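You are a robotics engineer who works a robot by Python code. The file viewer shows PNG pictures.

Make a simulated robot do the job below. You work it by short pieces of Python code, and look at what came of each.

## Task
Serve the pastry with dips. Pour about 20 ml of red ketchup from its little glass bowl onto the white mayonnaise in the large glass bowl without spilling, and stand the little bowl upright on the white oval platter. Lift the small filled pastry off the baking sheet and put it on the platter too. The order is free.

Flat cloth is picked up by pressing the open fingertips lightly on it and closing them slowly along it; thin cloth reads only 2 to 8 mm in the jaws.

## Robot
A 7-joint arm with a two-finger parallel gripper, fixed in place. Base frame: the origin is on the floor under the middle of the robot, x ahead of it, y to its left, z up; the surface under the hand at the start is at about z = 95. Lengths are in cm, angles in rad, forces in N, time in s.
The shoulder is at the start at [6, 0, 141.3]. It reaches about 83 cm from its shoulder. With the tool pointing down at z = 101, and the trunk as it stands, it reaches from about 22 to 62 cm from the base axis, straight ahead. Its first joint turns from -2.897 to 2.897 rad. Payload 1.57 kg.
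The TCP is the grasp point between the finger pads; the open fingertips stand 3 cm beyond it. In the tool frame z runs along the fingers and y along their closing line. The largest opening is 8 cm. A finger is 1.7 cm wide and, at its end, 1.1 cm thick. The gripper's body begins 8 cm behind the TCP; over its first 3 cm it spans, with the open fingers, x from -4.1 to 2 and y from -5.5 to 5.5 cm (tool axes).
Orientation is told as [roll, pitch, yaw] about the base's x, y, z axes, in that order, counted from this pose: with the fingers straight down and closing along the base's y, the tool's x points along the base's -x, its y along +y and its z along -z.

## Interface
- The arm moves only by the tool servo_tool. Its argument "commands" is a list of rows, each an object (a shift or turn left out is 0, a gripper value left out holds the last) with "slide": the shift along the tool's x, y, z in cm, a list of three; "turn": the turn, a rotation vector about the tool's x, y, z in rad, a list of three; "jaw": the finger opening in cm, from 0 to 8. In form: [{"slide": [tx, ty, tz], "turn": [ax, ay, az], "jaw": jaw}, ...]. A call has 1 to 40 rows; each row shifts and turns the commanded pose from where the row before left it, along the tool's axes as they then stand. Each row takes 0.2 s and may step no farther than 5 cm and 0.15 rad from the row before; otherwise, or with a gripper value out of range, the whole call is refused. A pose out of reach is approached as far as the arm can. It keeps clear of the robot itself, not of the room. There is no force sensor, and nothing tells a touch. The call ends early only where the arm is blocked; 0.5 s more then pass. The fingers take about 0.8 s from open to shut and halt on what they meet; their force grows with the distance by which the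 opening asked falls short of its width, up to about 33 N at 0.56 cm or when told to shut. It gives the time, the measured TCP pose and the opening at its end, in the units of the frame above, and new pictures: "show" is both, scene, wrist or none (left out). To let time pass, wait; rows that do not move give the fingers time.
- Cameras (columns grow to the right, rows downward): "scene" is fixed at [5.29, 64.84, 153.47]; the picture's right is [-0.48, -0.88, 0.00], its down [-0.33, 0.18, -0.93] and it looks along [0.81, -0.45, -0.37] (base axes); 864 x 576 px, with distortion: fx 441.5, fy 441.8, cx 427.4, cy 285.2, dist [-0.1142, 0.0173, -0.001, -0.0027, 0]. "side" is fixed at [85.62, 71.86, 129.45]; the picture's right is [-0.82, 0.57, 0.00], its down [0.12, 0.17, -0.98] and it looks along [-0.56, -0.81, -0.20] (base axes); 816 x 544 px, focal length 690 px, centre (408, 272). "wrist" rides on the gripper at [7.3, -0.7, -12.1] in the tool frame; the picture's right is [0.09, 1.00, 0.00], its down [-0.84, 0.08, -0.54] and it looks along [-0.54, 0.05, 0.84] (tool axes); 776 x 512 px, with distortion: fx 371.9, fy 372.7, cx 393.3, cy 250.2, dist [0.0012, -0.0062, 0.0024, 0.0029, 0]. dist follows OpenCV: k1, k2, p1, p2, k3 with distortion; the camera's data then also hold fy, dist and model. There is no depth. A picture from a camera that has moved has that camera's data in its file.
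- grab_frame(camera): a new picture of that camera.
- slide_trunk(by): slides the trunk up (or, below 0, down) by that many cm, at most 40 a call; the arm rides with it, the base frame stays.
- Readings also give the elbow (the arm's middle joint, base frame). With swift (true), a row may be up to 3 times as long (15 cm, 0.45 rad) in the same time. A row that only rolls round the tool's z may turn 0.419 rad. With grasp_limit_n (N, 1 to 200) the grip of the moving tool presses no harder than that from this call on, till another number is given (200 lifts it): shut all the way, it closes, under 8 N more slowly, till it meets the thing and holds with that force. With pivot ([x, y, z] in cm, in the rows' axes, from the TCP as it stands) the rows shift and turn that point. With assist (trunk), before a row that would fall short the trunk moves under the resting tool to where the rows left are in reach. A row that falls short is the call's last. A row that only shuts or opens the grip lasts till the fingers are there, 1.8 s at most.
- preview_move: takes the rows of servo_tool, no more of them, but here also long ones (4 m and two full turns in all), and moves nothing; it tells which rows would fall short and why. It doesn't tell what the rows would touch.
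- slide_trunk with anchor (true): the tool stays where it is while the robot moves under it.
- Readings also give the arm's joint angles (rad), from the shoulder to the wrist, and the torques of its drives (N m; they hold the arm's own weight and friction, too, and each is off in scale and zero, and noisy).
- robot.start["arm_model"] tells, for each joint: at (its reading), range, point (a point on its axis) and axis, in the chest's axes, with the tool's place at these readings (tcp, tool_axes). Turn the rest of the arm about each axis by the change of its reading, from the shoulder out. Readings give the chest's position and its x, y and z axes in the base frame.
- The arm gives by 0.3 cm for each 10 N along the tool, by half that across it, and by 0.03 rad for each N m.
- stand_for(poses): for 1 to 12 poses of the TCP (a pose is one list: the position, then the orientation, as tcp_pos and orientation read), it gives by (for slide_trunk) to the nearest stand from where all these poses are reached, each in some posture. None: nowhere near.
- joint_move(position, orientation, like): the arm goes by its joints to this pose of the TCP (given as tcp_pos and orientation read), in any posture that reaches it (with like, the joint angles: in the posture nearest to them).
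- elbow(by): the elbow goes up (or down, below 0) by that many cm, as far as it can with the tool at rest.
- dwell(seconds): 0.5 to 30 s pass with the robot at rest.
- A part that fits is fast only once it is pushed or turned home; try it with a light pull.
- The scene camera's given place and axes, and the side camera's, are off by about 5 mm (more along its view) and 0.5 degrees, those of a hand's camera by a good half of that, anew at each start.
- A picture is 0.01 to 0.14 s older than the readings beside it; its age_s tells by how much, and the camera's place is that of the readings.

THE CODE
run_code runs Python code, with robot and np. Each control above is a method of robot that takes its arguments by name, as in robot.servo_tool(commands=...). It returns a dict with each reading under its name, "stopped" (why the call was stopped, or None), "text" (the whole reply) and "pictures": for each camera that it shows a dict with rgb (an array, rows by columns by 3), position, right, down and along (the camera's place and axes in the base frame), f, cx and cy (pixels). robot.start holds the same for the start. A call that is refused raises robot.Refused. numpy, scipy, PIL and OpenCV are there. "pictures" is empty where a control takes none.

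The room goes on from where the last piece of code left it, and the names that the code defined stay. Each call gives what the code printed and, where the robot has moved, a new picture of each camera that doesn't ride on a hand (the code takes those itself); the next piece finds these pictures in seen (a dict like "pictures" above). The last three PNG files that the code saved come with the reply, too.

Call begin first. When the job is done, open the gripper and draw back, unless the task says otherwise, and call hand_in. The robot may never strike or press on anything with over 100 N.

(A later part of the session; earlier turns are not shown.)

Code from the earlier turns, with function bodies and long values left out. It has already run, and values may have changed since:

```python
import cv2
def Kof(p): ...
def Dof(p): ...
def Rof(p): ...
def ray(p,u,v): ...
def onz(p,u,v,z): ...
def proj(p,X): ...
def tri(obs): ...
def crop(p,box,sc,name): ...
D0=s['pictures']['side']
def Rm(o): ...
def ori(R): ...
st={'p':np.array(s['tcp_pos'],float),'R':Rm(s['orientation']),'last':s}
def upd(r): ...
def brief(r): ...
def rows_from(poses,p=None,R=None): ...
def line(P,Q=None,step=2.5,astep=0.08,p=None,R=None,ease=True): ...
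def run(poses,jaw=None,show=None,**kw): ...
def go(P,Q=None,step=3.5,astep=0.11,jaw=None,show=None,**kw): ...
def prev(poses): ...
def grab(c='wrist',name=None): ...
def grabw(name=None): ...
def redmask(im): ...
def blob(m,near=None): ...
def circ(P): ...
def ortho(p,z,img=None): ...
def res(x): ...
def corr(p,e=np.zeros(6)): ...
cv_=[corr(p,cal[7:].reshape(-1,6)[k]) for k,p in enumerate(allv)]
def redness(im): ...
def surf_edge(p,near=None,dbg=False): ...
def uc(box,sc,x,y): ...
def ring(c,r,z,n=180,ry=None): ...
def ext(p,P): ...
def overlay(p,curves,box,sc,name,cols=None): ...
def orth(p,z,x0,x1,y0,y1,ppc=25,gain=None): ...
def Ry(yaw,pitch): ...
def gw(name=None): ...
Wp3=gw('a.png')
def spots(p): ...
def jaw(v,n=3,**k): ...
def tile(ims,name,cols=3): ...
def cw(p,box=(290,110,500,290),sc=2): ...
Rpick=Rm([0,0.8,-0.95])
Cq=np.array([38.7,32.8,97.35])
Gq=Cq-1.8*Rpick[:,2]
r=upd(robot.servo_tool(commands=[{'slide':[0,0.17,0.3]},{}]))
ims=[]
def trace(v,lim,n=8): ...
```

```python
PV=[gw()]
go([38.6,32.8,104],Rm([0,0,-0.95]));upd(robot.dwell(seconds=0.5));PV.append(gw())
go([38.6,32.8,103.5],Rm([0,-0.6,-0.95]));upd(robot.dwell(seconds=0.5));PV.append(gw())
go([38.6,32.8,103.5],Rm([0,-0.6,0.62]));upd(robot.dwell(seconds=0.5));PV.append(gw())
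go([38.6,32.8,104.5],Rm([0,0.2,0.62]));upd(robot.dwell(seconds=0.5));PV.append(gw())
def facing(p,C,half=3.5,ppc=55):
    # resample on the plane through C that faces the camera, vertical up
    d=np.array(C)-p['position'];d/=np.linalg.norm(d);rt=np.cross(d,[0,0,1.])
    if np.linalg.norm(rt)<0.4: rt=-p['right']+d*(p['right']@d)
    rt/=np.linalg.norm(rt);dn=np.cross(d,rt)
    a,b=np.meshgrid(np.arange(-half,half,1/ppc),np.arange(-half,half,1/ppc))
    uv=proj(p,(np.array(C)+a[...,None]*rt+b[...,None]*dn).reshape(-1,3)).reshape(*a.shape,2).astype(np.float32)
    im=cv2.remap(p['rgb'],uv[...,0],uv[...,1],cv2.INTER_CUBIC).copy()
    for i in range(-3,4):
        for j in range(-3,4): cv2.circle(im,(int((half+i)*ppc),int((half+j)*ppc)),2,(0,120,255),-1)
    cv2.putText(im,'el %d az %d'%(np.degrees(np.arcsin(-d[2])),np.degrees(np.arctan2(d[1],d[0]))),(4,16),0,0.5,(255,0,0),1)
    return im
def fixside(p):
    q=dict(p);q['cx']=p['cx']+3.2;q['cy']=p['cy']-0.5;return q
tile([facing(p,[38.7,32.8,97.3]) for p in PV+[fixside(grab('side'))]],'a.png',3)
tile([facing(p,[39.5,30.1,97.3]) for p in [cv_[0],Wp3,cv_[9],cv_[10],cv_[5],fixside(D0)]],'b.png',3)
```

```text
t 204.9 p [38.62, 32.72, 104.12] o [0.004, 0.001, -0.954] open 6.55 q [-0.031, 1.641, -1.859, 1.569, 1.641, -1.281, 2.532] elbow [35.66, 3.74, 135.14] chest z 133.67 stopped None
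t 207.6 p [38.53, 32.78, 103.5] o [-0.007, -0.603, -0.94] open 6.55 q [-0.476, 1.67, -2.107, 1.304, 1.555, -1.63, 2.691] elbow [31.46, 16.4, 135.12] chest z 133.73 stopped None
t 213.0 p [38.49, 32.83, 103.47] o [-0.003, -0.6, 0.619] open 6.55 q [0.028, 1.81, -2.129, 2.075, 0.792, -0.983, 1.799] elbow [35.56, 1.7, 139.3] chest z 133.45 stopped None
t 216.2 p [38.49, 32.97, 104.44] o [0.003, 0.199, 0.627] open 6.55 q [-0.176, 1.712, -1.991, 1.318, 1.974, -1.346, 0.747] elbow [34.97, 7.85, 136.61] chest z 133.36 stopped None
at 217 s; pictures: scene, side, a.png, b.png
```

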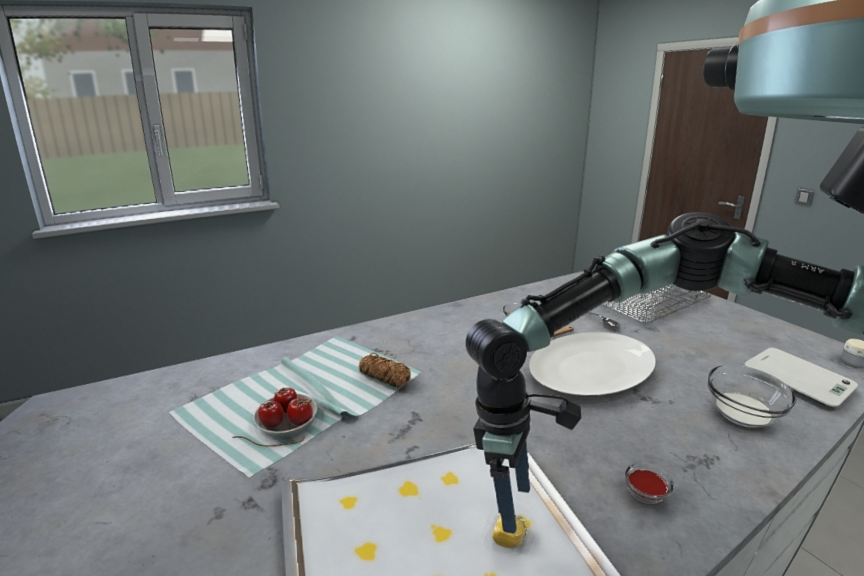

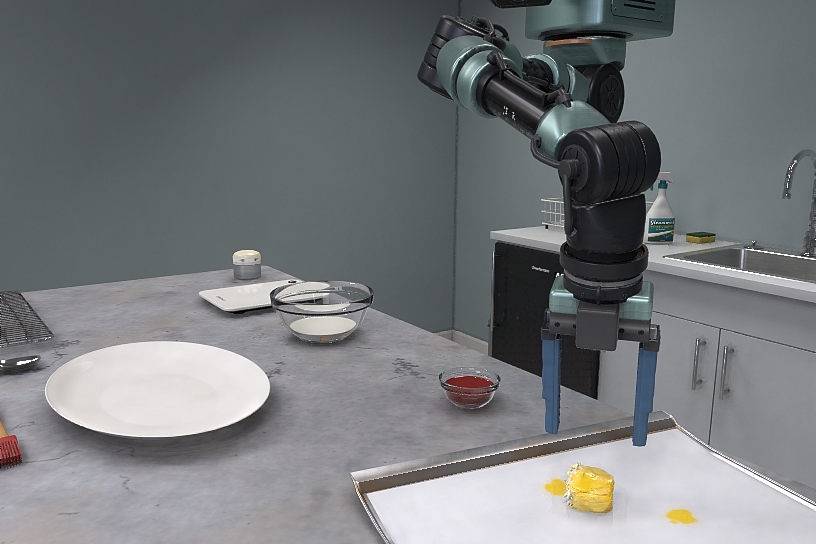

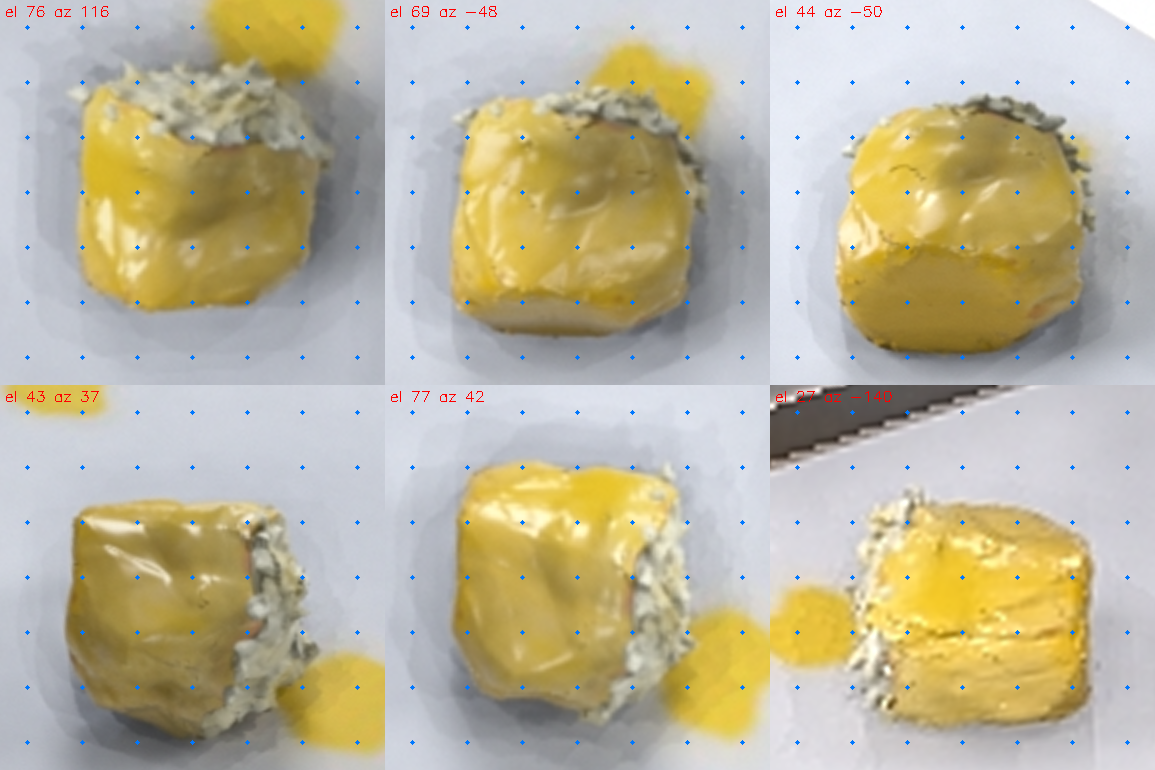

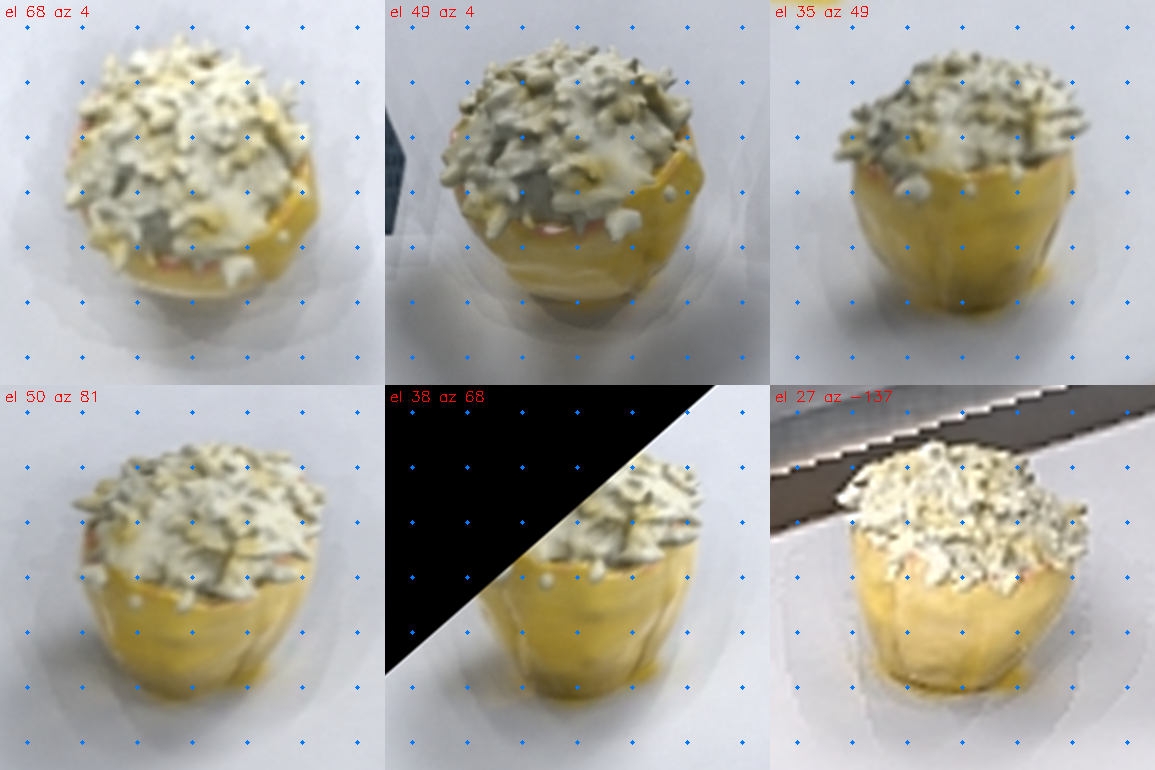

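```python
u=np.array([np.cos(-0.93),np.sin(-0.93),0]);Cq=np.array([38.65,32.8,0])
Ra=Rm([0,0,-0.93])
go(Cq-1.65*u+[0,0,104.5],Ra)
go(Cq-1.65*u+[0,0,98.9],Ra,step=1.5)
ims=[]
for v in (4.5,3.9,3.5,3.1):
    jaw(v,1);ims.append(cw(gw()))
jaw(4.2,1);ims.append(cw(gw()));jaw(6.6,1)
go(st['p']+[0,0,6],None,step=2)
go([38.5,33,104.5],Rm([0,0.2,0.64]));upd(robot.dwell(seconds=0.5));p=gw()
tile(ims,'a.png',3)
tile([facing(q,[38.7,32.8,97.3]) for q in [p,fixside(grab('side'))]],'b.png',2)
```

```text
t 221.5 p [37.62, 34.22, 104.49] o [0.0, -0.003, -0.935] open 6.55 q [-0.178, 1.871, -2.124, 1.555, 1.925, -1.052, 2.487] elbow [34.38, 7.43, 140.65] chest z 133.71 stopped None
t 223.0 p [37.79, 34.06, 98.81] o [-0.004, 0.005, -0.934] open 6.55 q [-0.211, 1.756, -2.194, 1.492, 1.855, -0.979, 2.489] elbow [34.67, 8.64, 137.36] chest z 133.73 stopped None
jaw 4.5 -> 4.54 t 223.8
jaw 3.9 -> 3.89 t 225.4
jaw 3.5 -> 3.3 t 225.9
jaw 3.1 -> 3.11 t 227.2
jaw 4.2 -> 4.23 t 228.0
jaw 6.6 -> 6.59 t 229.0
t 230.5 p [37.78, 34.08, 104.87] o [-0.004, 0.005, -0.934] open 6.59 q [-0.166, 1.876, -2.108, 1.555, 1.937, -1.065, 2.473] elbow [34.3, 7.47, 141.01] chest z 133.38 stopped None
t 235.4 p [38.4, 32.81, 104.48] o [-0.003, 0.198, 0.642] open 6.59 q [-0.166, 1.695, -1.948, 1.33, 1.932, -1.382, 0.756] elbow [34.93, 7.78, 135.72] chest z 133.21 stopped None
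at 236 s; pictures: scene, side, a.png, b.png
```

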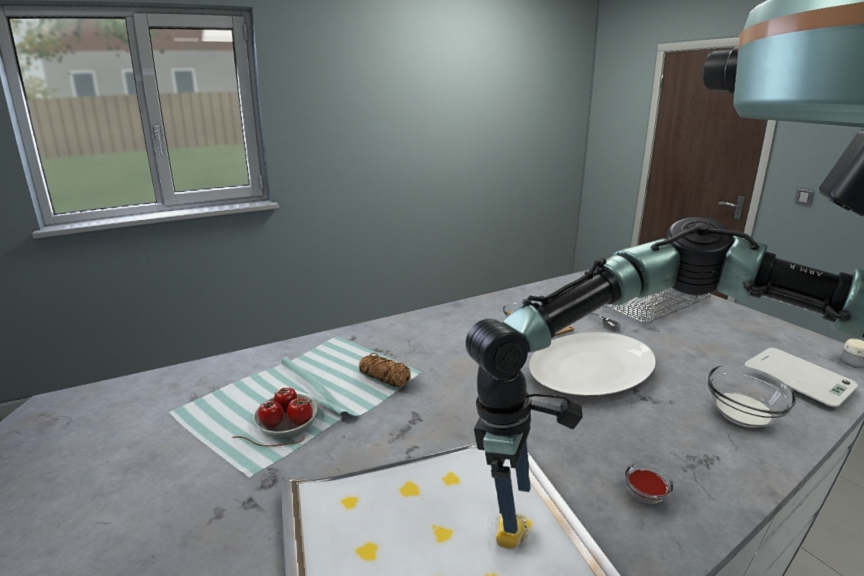

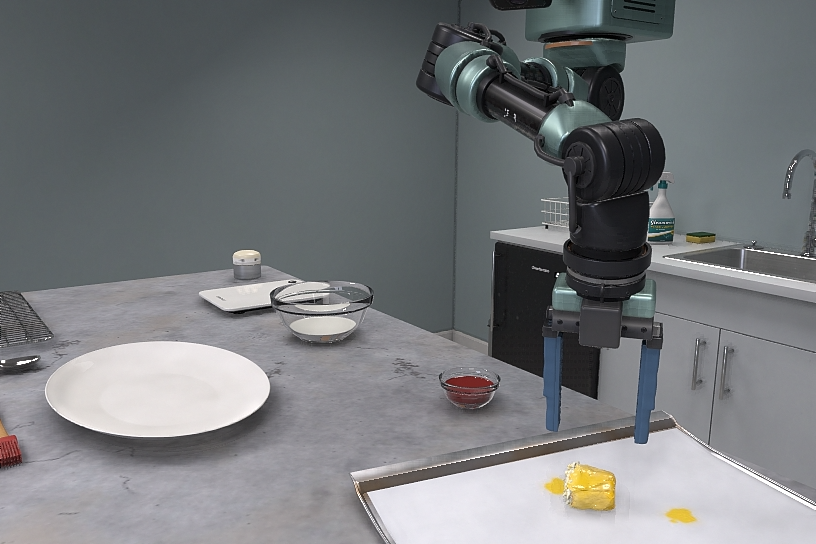

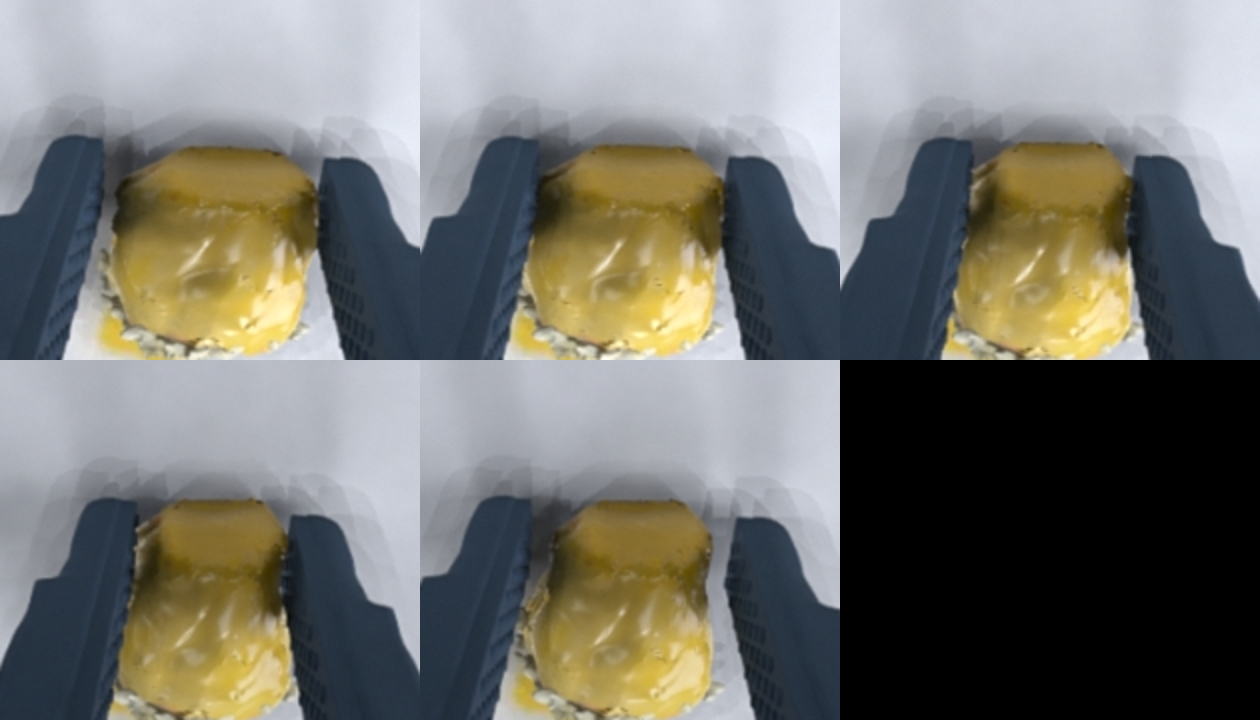

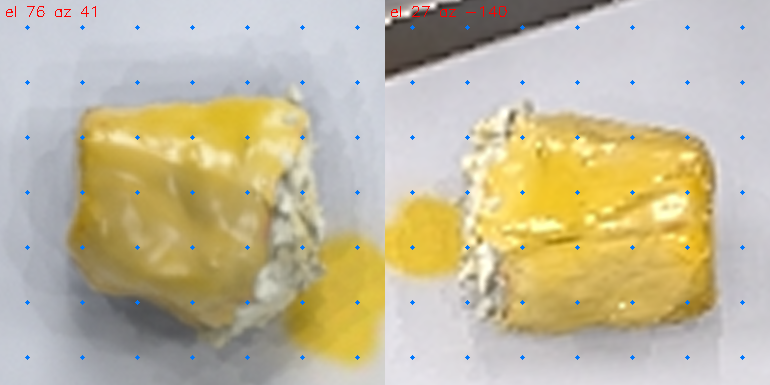

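```python
Rb=Rm([0,0,0.66])
c=np.array([38.7,32.8,0])-0.25*np.array([0.755,0.656,0])
go(c+[0,0,103],Rb);go(c+[0,0,98.95],Rb,step=1.5)
ims=[]
for v in (5.0,4.4,4.05,3.7):
    jaw(v,2);ims.append(cw(gw()))
jaw(4.6,1);ims.append(cw(gw()));jaw(6.6,1)
go(st['p']+[0,0,6],None,step=2)
go([38.5,33,104.5],Rm([0,0.2,0.64]));upd(robot.dwell(seconds=0.5));p=gw()
sd=fixside(grab('side'))
go([38.5,32.8,105],Rm([0,0,-0.93]));upd(robot.dwell(seconds=0.5));p2=gw()
Rpick=Rm([0,0.8,-0.92])
go(np.array([38.5,32.7,98.3])-7.8*Rpick[:,2],Rpick);upd(robot.dwell(seconds=0.5));p3=gw()
tile(ims,'a.png',3)
tile([facing(q,[38.5,32.65,97.3]) for q in [p,sd,p2,p3]],'b.png',2)
```

```text
t 236.8 p [38.53, 32.81, 102.93] o [-0.001, 0.001, 0.661] open 6.59 q [-0.073, 1.73, -1.979, 1.566, 1.745, -1.169, 0.911] elbow [35.54, 5.13, 136.57] chest z 133.21 stopped None
t 238.1 p [38.6, 32.64, 99.14] o [-0.001, 0.002, 0.661] open 6.59 q [-0.098, 1.658, -2.035, 1.524, 1.691, -1.115, 0.913] elbow [35.48, 5.64, 134.54] chest z 133.31 stopped None
jaw 5.0 -> 5.0 t 239.1
jaw 4.4 -> 4.42 t 241.5
jaw 4.05 -> 4.05 t 242.8
jaw 3.7 -> 3.69 t 244.1
jaw 4.6 -> 4.59 t 244.9
jaw 6.6 -> 6.6 t 245.7
t 247.1 p [38.35, 32.52, 104.94] o [-0.001, 0.002, 0.661] open 6.6 q [-0.056, 1.761, -1.95, 1.588, 1.77, -1.197, 0.909] elbow [35.73, 4.63, 137.9] chest z 133.34 stopped None
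t 248.0 p [38.6, 33.0, 104.62] o [0.004, 0.196, 0.643] open 6.6 q [-0.162, 1.676, -1.93, 1.314, 1.915, -1.393, 0.747] elbow [35.02, 7.91, 135.6] chest z 133.34 stopped None
t 253.5 p [38.46, 32.88, 105.04] o [-0.002, -0.003, -0.93] open 6.6 q [-0.119, 1.868, -2.079, 1.573, 1.906, -1.091, 2.459] elbow [34.43, 6.12, 140.39] chest z 133.16 stopped None
t 256.7 p [42.15, 28.14, 103.69] o [0.006, 0.804, -0.914] open 6.6 q [0.38, 1.379, -1.777, 1.375, 2.244, -1.131, 1.66] elbow [34.46, -8.07, 126.71] chest z 133.16 stopped None
at 257 s; pictures: scene, side, a.png, b.png
```

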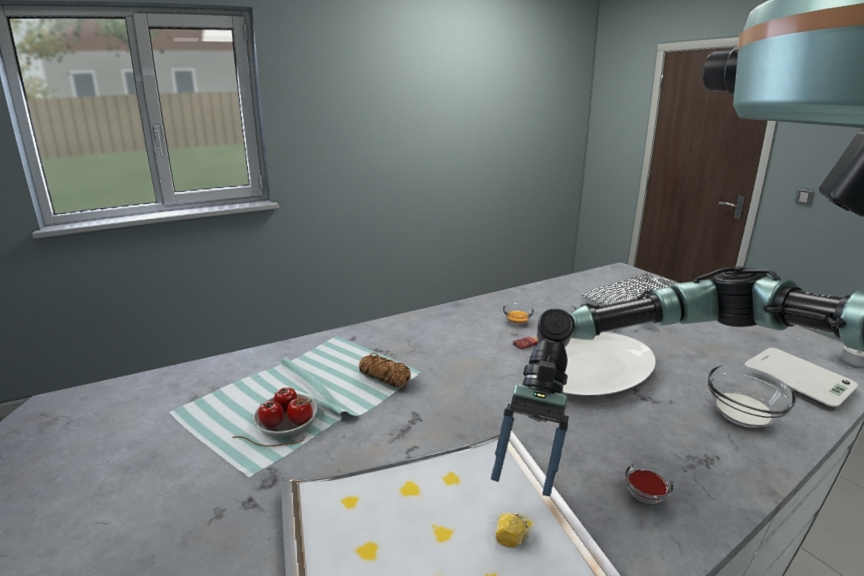

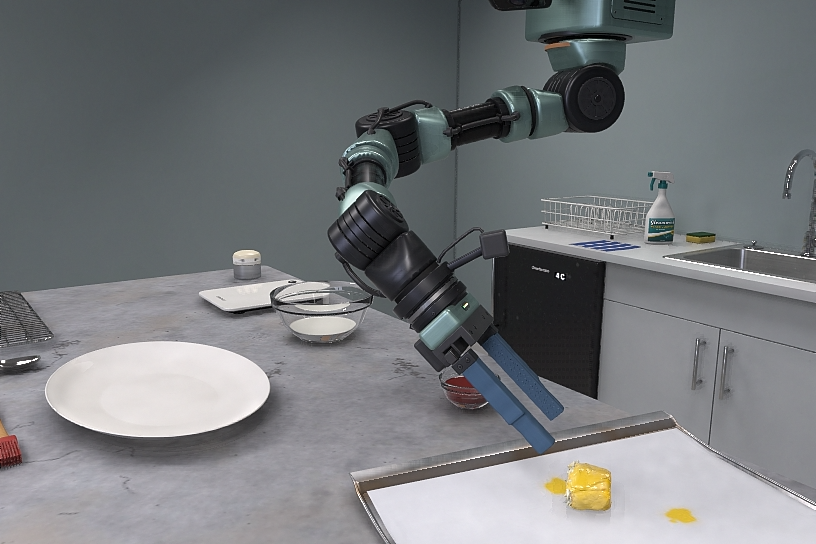

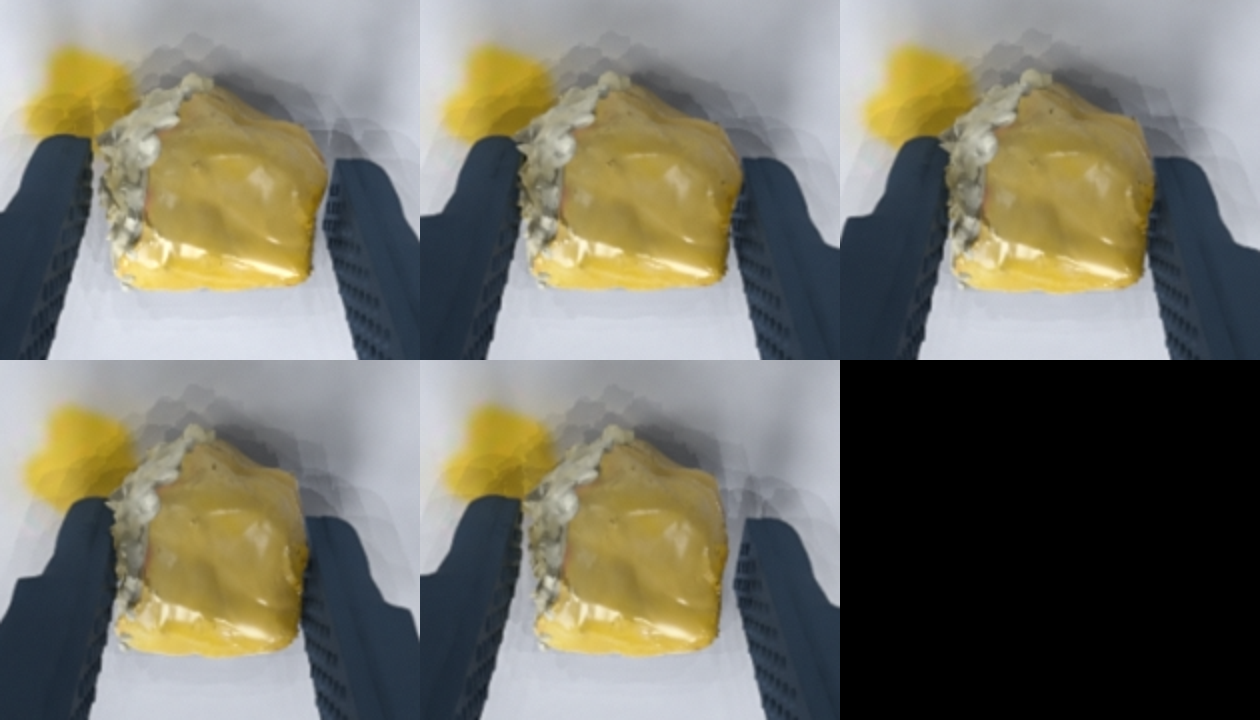

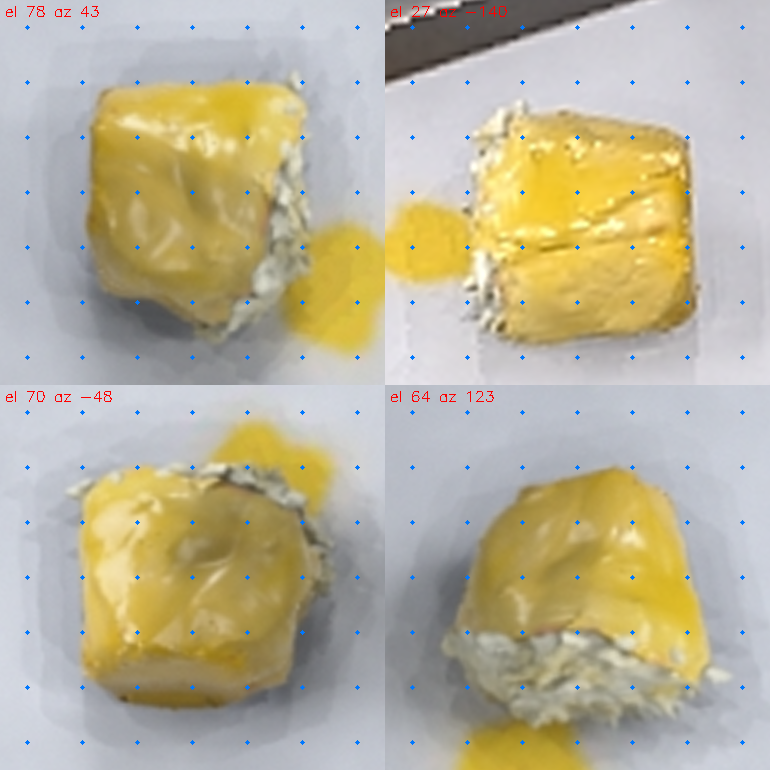

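```python
Cq=np.array([38.5,32.42,97.3]);Gq=Cq-1.75*Rpick[:,2]
go(Gq+[0,0,0.4]-1.0*Rpick[:,2],Rpick,step=1.5)
go(Gq,Rpick,step=0.6)
ims=[]
for v in (5.0,4.5,4.15,3.8):
    jaw(v,3);ims.append(cw(gw()))
Gq_real=st['p'].copy();Rq_real=st['R'].copy()
go(st['p']+[0,0,1.2],None,step=0.5);ims.append(cw(gw()))
upd(robot.dwell(seconds=3));ims.append(cw(gw()));brief(st['last'])
tile(ims,'a.png',3);crop(grab('side'),(520,420,650,530),7,'b.png')
```

```text
t 258.9 p [39.5, 30.86, 99.53] o [-0.007, 0.797, -0.923] open 6.6 q [0.316, 1.307, -1.834, 1.367, 2.197, -1.031, 1.674] elbow [34.23, -6.11, 124.65] chest z 133.47 stopped None
t 260.0 p [39.11, 31.54, 98.57] o [0.004, 0.803, -0.915] open 6.6 q [0.3, 1.281, -1.836, 1.347, 2.187, -1.016, 1.662] elbow [34.16, -5.58, 124.05] chest z 133.47 stopped None
jaw 5.0 -> 5.0 t 261.2
jaw 4.5 -> 4.51 t 262.4
jaw 4.15 -> 4.13 t 263.4
jaw 3.8 -> 3.85 t 265.0
t 266.2 p [39.21, 31.45, 99.75] o [0.004, 0.803, -0.921] open 3.82 q [0.314, 1.302, -1.826, 1.381, 2.185, -1.018, 1.691] elbow [34.23, -5.85, 124.8] chest z 133.47 stopped None
t 269.2 p [39.21, 31.45, 99.75] o [0.004, 0.803, -0.921] open 3.82 q [0.314, 1.302, -1.826, 1.381, 2.185, -1.018, 1.691] elbow [34.23, -5.85, 124.8] chest z 133.47 stopped None
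at 269 s; pictures: scene, side, a.png, b.png
```

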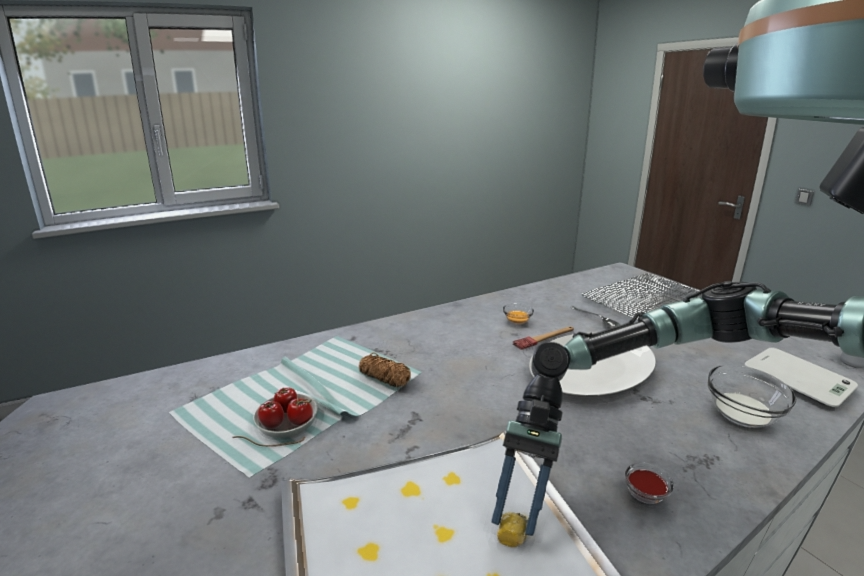

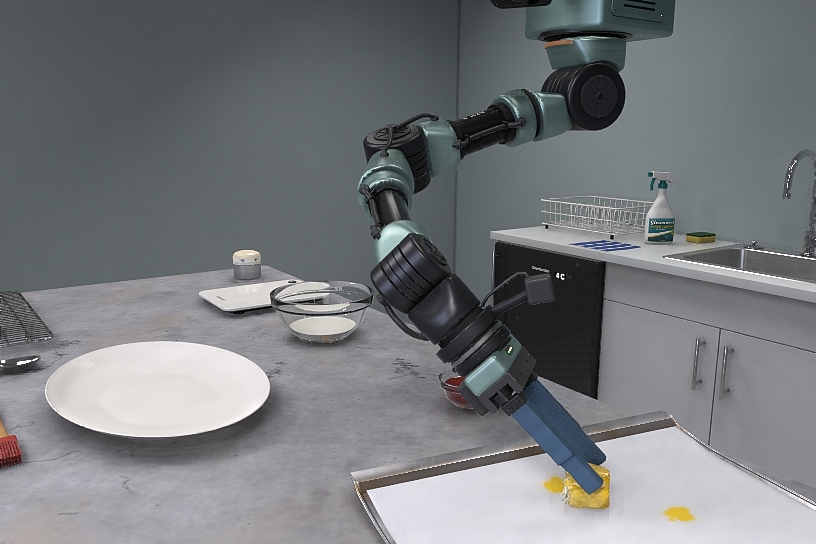

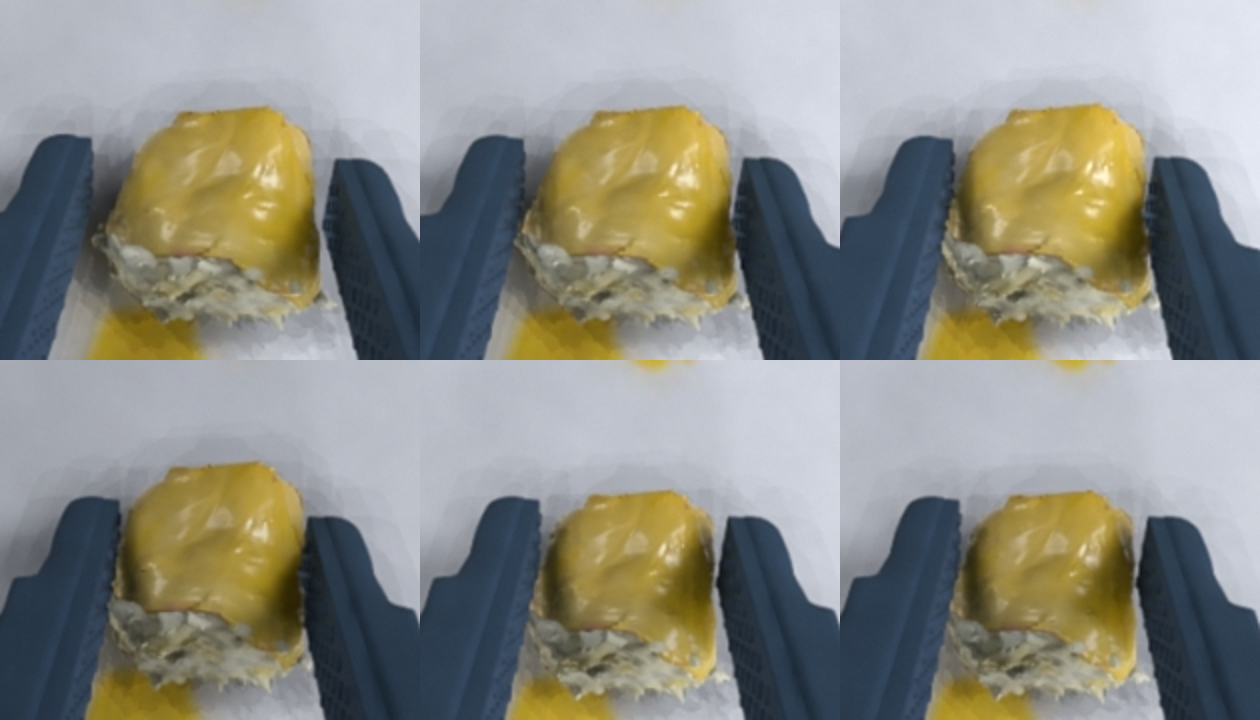

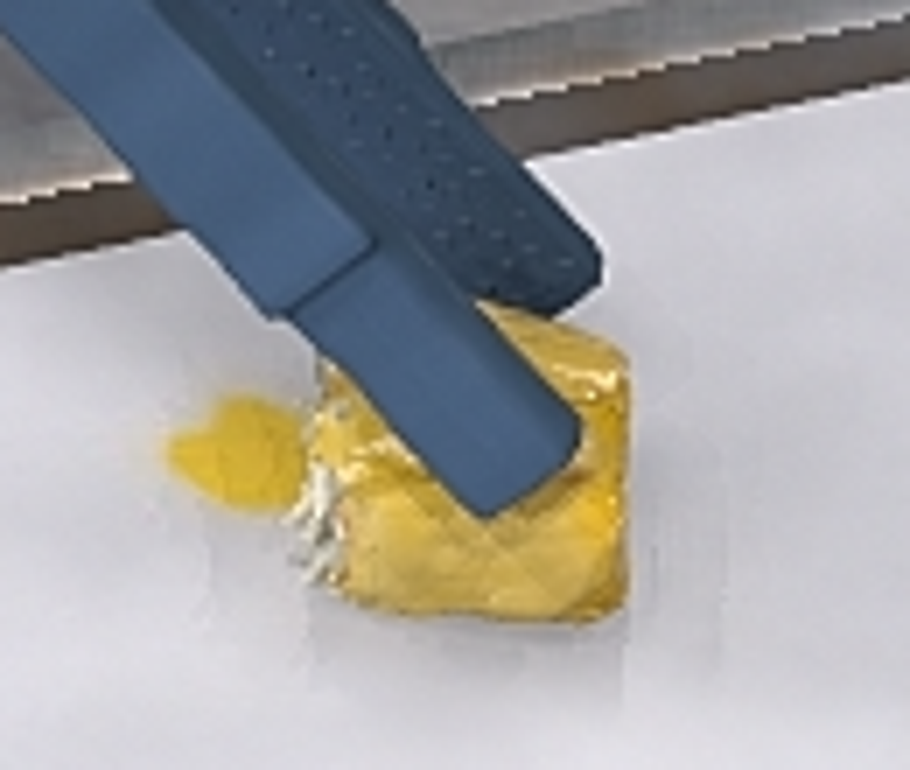

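```python
jaw(5.4,1)
go(Gq_real+[0,0,-0.2]-0.15*u,Rpick,step=0.6)
ims=[]
for v in (4.3,3.9,3.45):
    jaw(v,3);ims.append(cw(gw()))
Gq_real=st['p'].copy();Rq_real=st['R'].copy()
go(st['p']+[0,0,1.2],None,step=0.5);ims.append(cw(gw()))
upd(robot.dwell(seconds=3));ims.append(cw(gw()));brief(st['last'])
tile(ims,'a.png',3);crop(grab('side'),(520,420,650,530),7,'b.png')
```

```text
jaw 5.4 -> 5.45 t 269.9
t 271.1 p [38.95, 31.66, 98.29] o [0.004, 0.803, -0.921] open 5.45 q [0.302, 1.272, -1.833, 1.354, 2.171, -1.009, 1.674] elbow [33.91, -5.84, 123.91] chest z 133.47 stopped None
jaw 4.3 -> 4.36 t 272.3
jaw 3.9 -> 3.94 t 278.1
jaw 3.45 -> 3.44 t 279.3
t 280.5 p [39.11, 31.74, 99.81] o [-0.005, 0.799, -0.922] open 3.44 q [0.3, 1.312, -1.836, 1.377, 2.201, -1.012, 1.691] elbow [34.68, -5.78, 125.09] chest z 133.35 stopped None
t 283.5 p [39.11, 31.74, 99.78] o [-0.003, 0.801, -0.922] open 3.44 q [0.3, 1.312, -1.838, 1.375, 2.203, -1.012, 1.689] elbow [34.68, -5.78, 125.09] chest z 133.35 stopped None
at 284 s; pictures: scene, side, a.png, b.png
```

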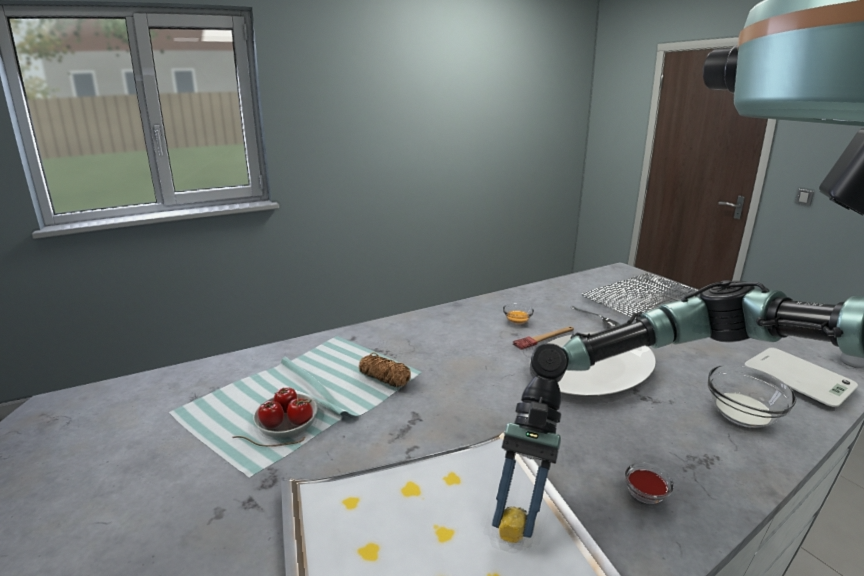

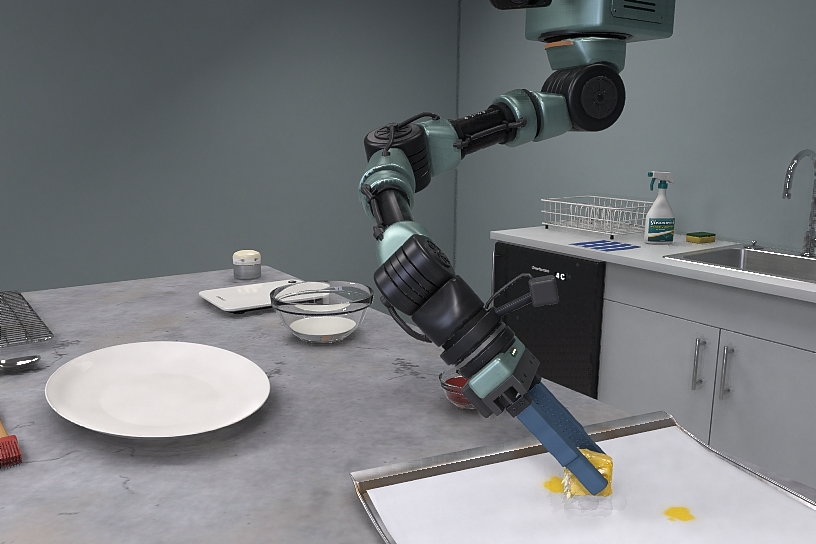

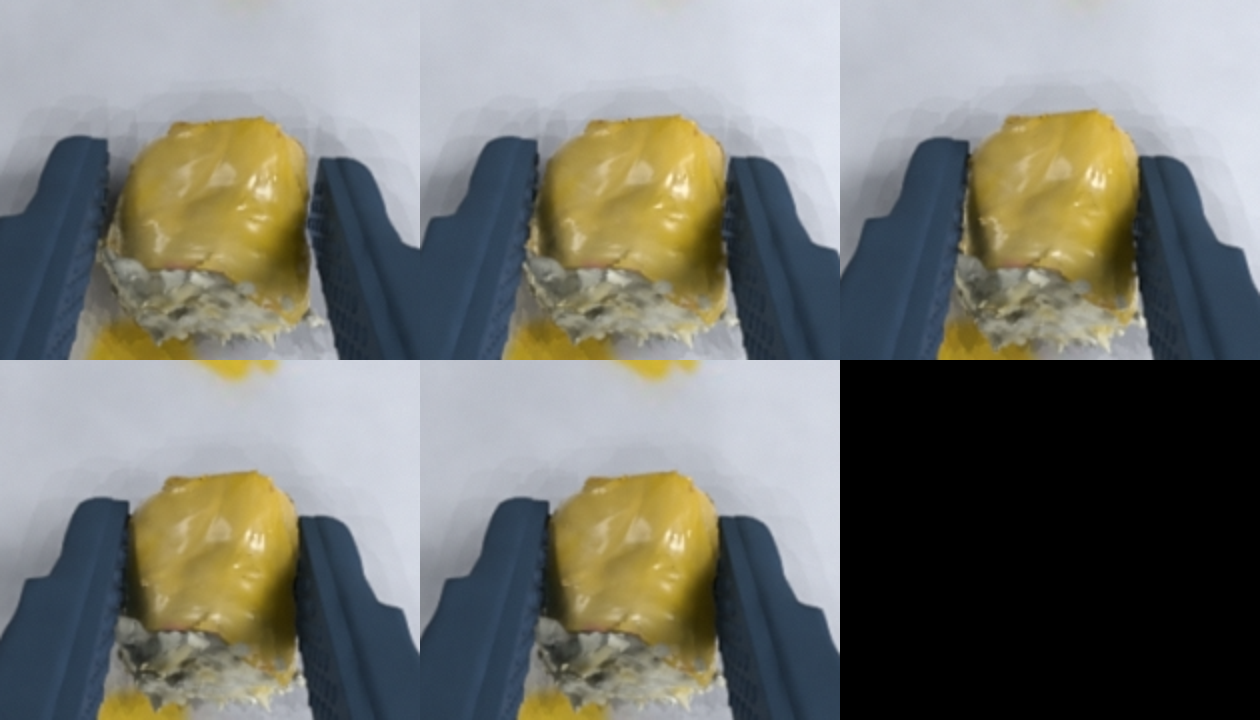

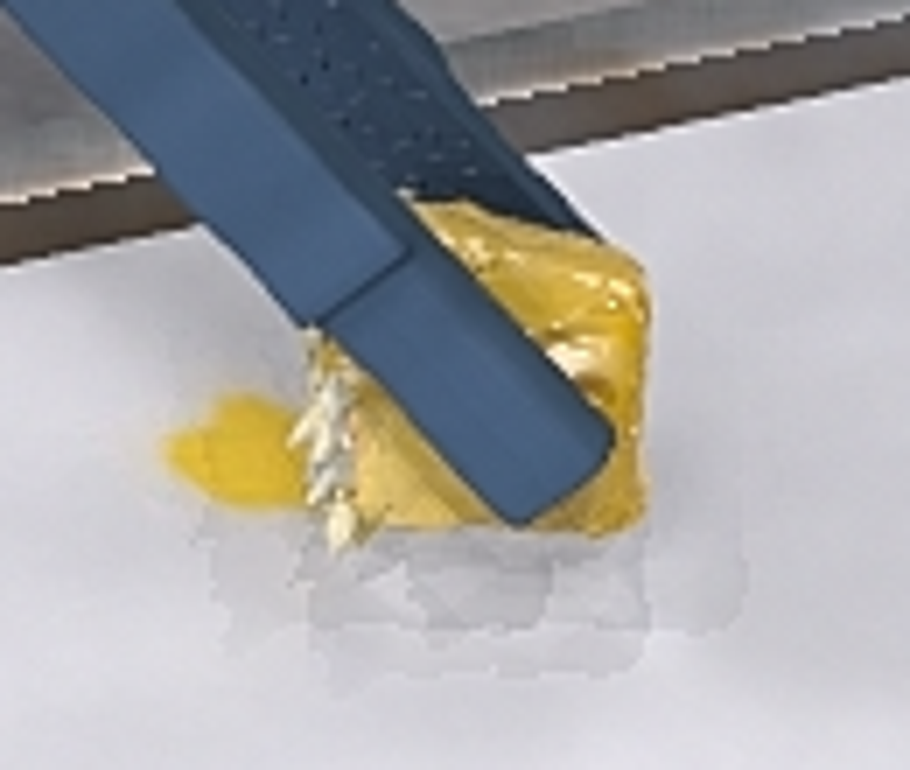

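```python
P1=st['p']+[0,0,3.5]
path=line(P1,Rpick,step=1.5)
Rmid=Rm([0,0,-0.5]);Rup=Rm([0,0.8-np.pi/2,-0.15])
path+=line([41,31,104],Rup,step=2,astep=0.09,p=P1,R=Rpick)
print(len(path))
prev([path[i] for i in range(0,len(path),3)]+[path[-1],(np.array([62,-8.4,104]),Rup),(np.array([62,-8.4,99.1]),Rup)])
```

```text
34
every row is in reach
at 284 s; pictures: scene, side
```

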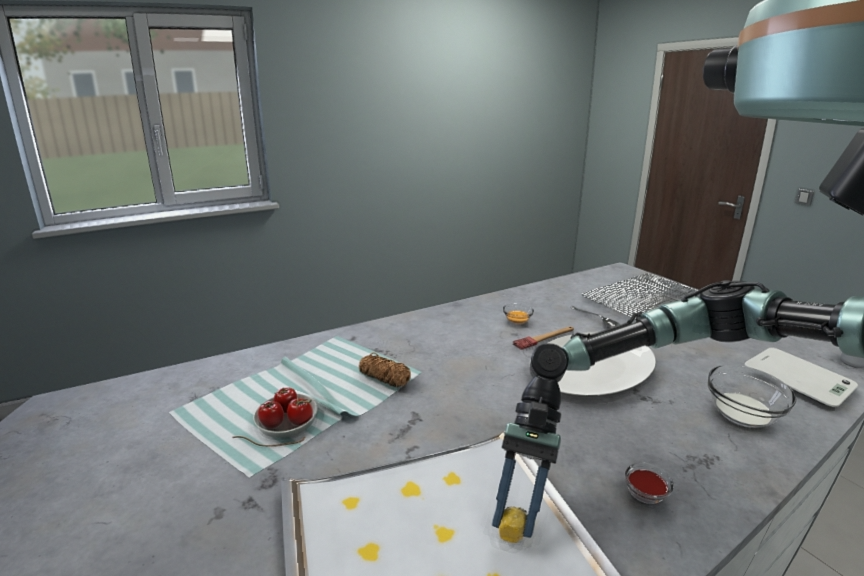

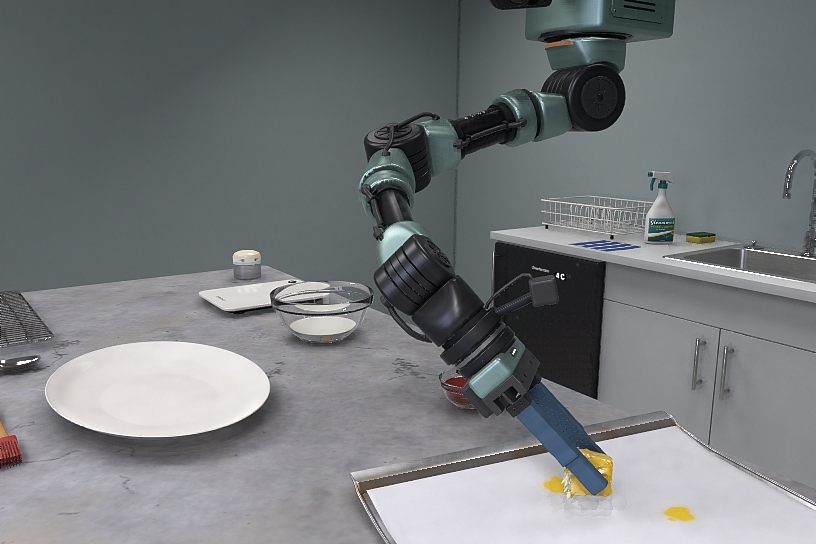

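```python
r=run(path);p=gw('a.png');crop(grab('side'),(490,370,620,480),7,'b.png')
```

```text
t 290.4 p [40.97, 30.91, 103.89] o [0.007, -0.771, -0.154] open 3.44 q [-0.278, 1.778, -2.187, 1.857, 1.016, -1.464, 2.436] elbow [33.73, 10.62, 137.89] chest z 133.53 stopped None
at 290 s; pictures: scene, side, a.png, b.png
```

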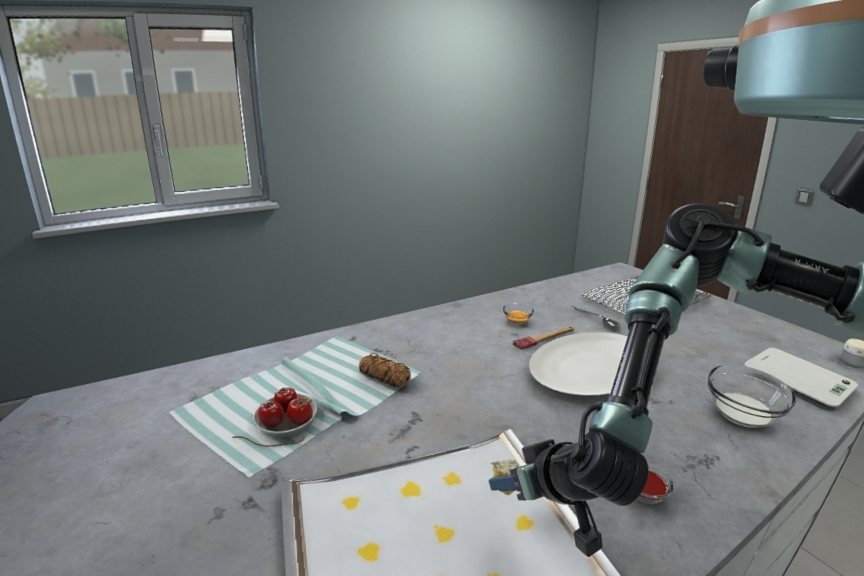

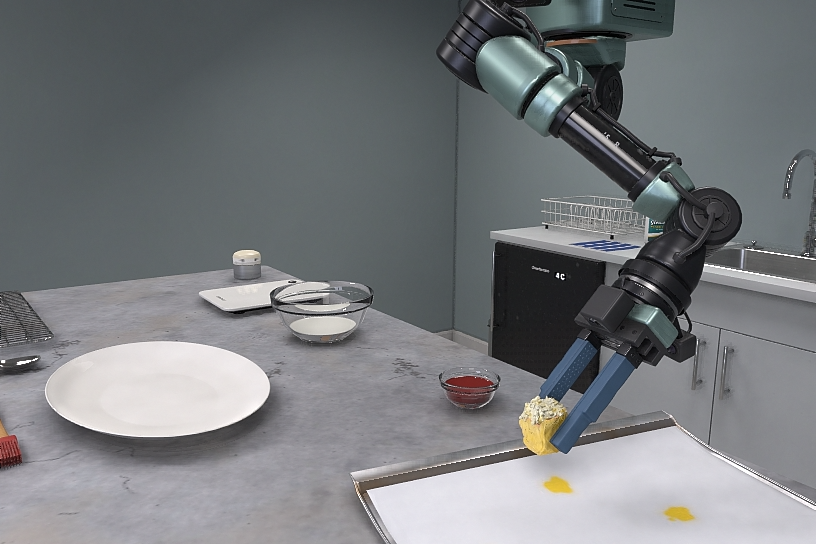

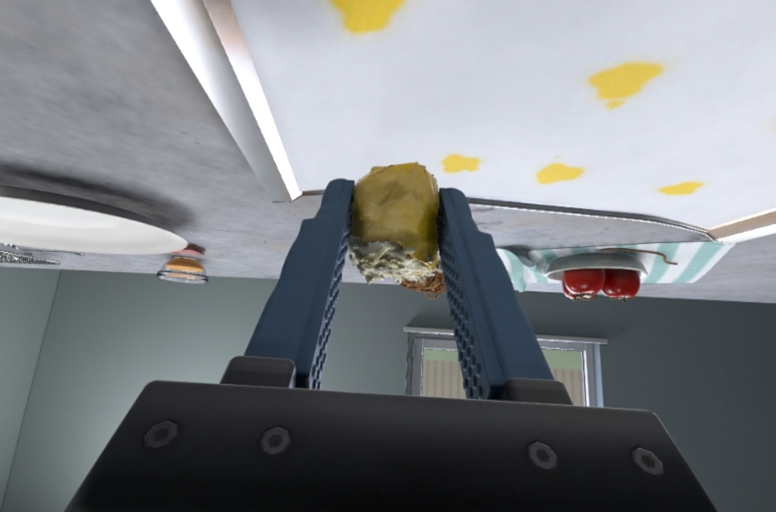

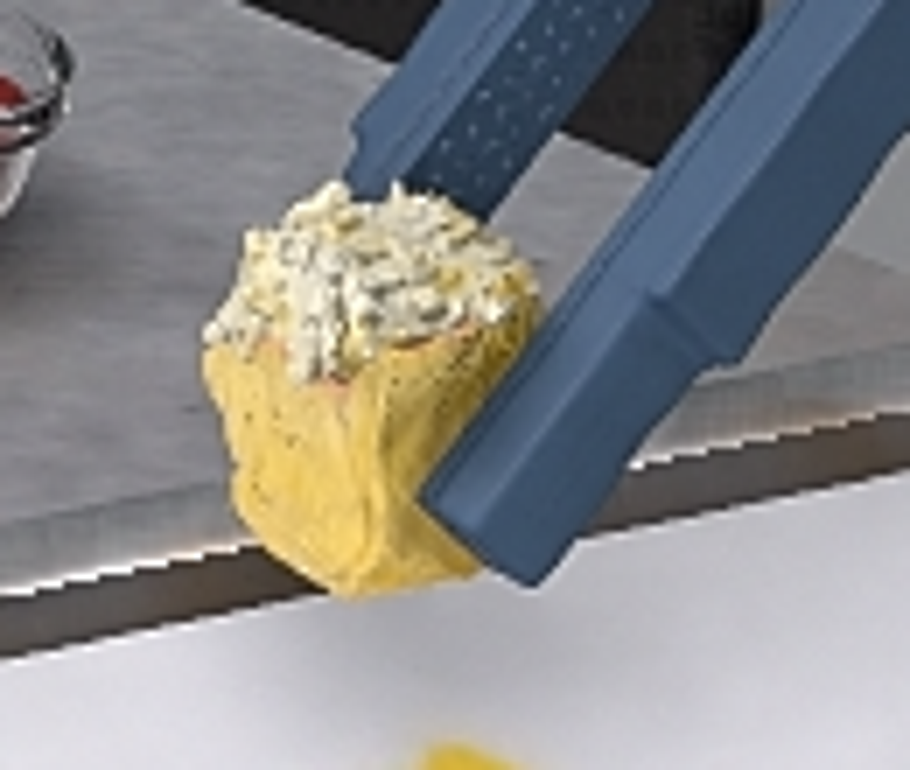

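```python
path=line([61,-8.3,105],Rup,step=2.5)
r=run(path)
go([61,-8.3,100.2],Rup,step=1.0)
p=gw('a.png');crop(grab('side'),(110,320,260,430),6,'b.png')
```

```text
t 296.5 p [61.05, -8.28, 105.03] o [-0.007, -0.773, -0.143] open 3.44 q [0.89, 1.817, -2.175, 1.819, 0.663, -0.73, 1.691] elbow [26.62, -21.54, 138.48] chest z 132.95 stopped None
t 298.5 p [60.87, -8.36, 100.27] o [-0.007, -0.773, -0.143] open 3.44 q [0.874, 1.679, -2.215, 1.744, 0.529, -0.737, 1.726] elbow [27.08, -21.34, 134.53] chest z 133.09 stopped None
at 298 s; pictures: scene, side, a.png, b.png
```

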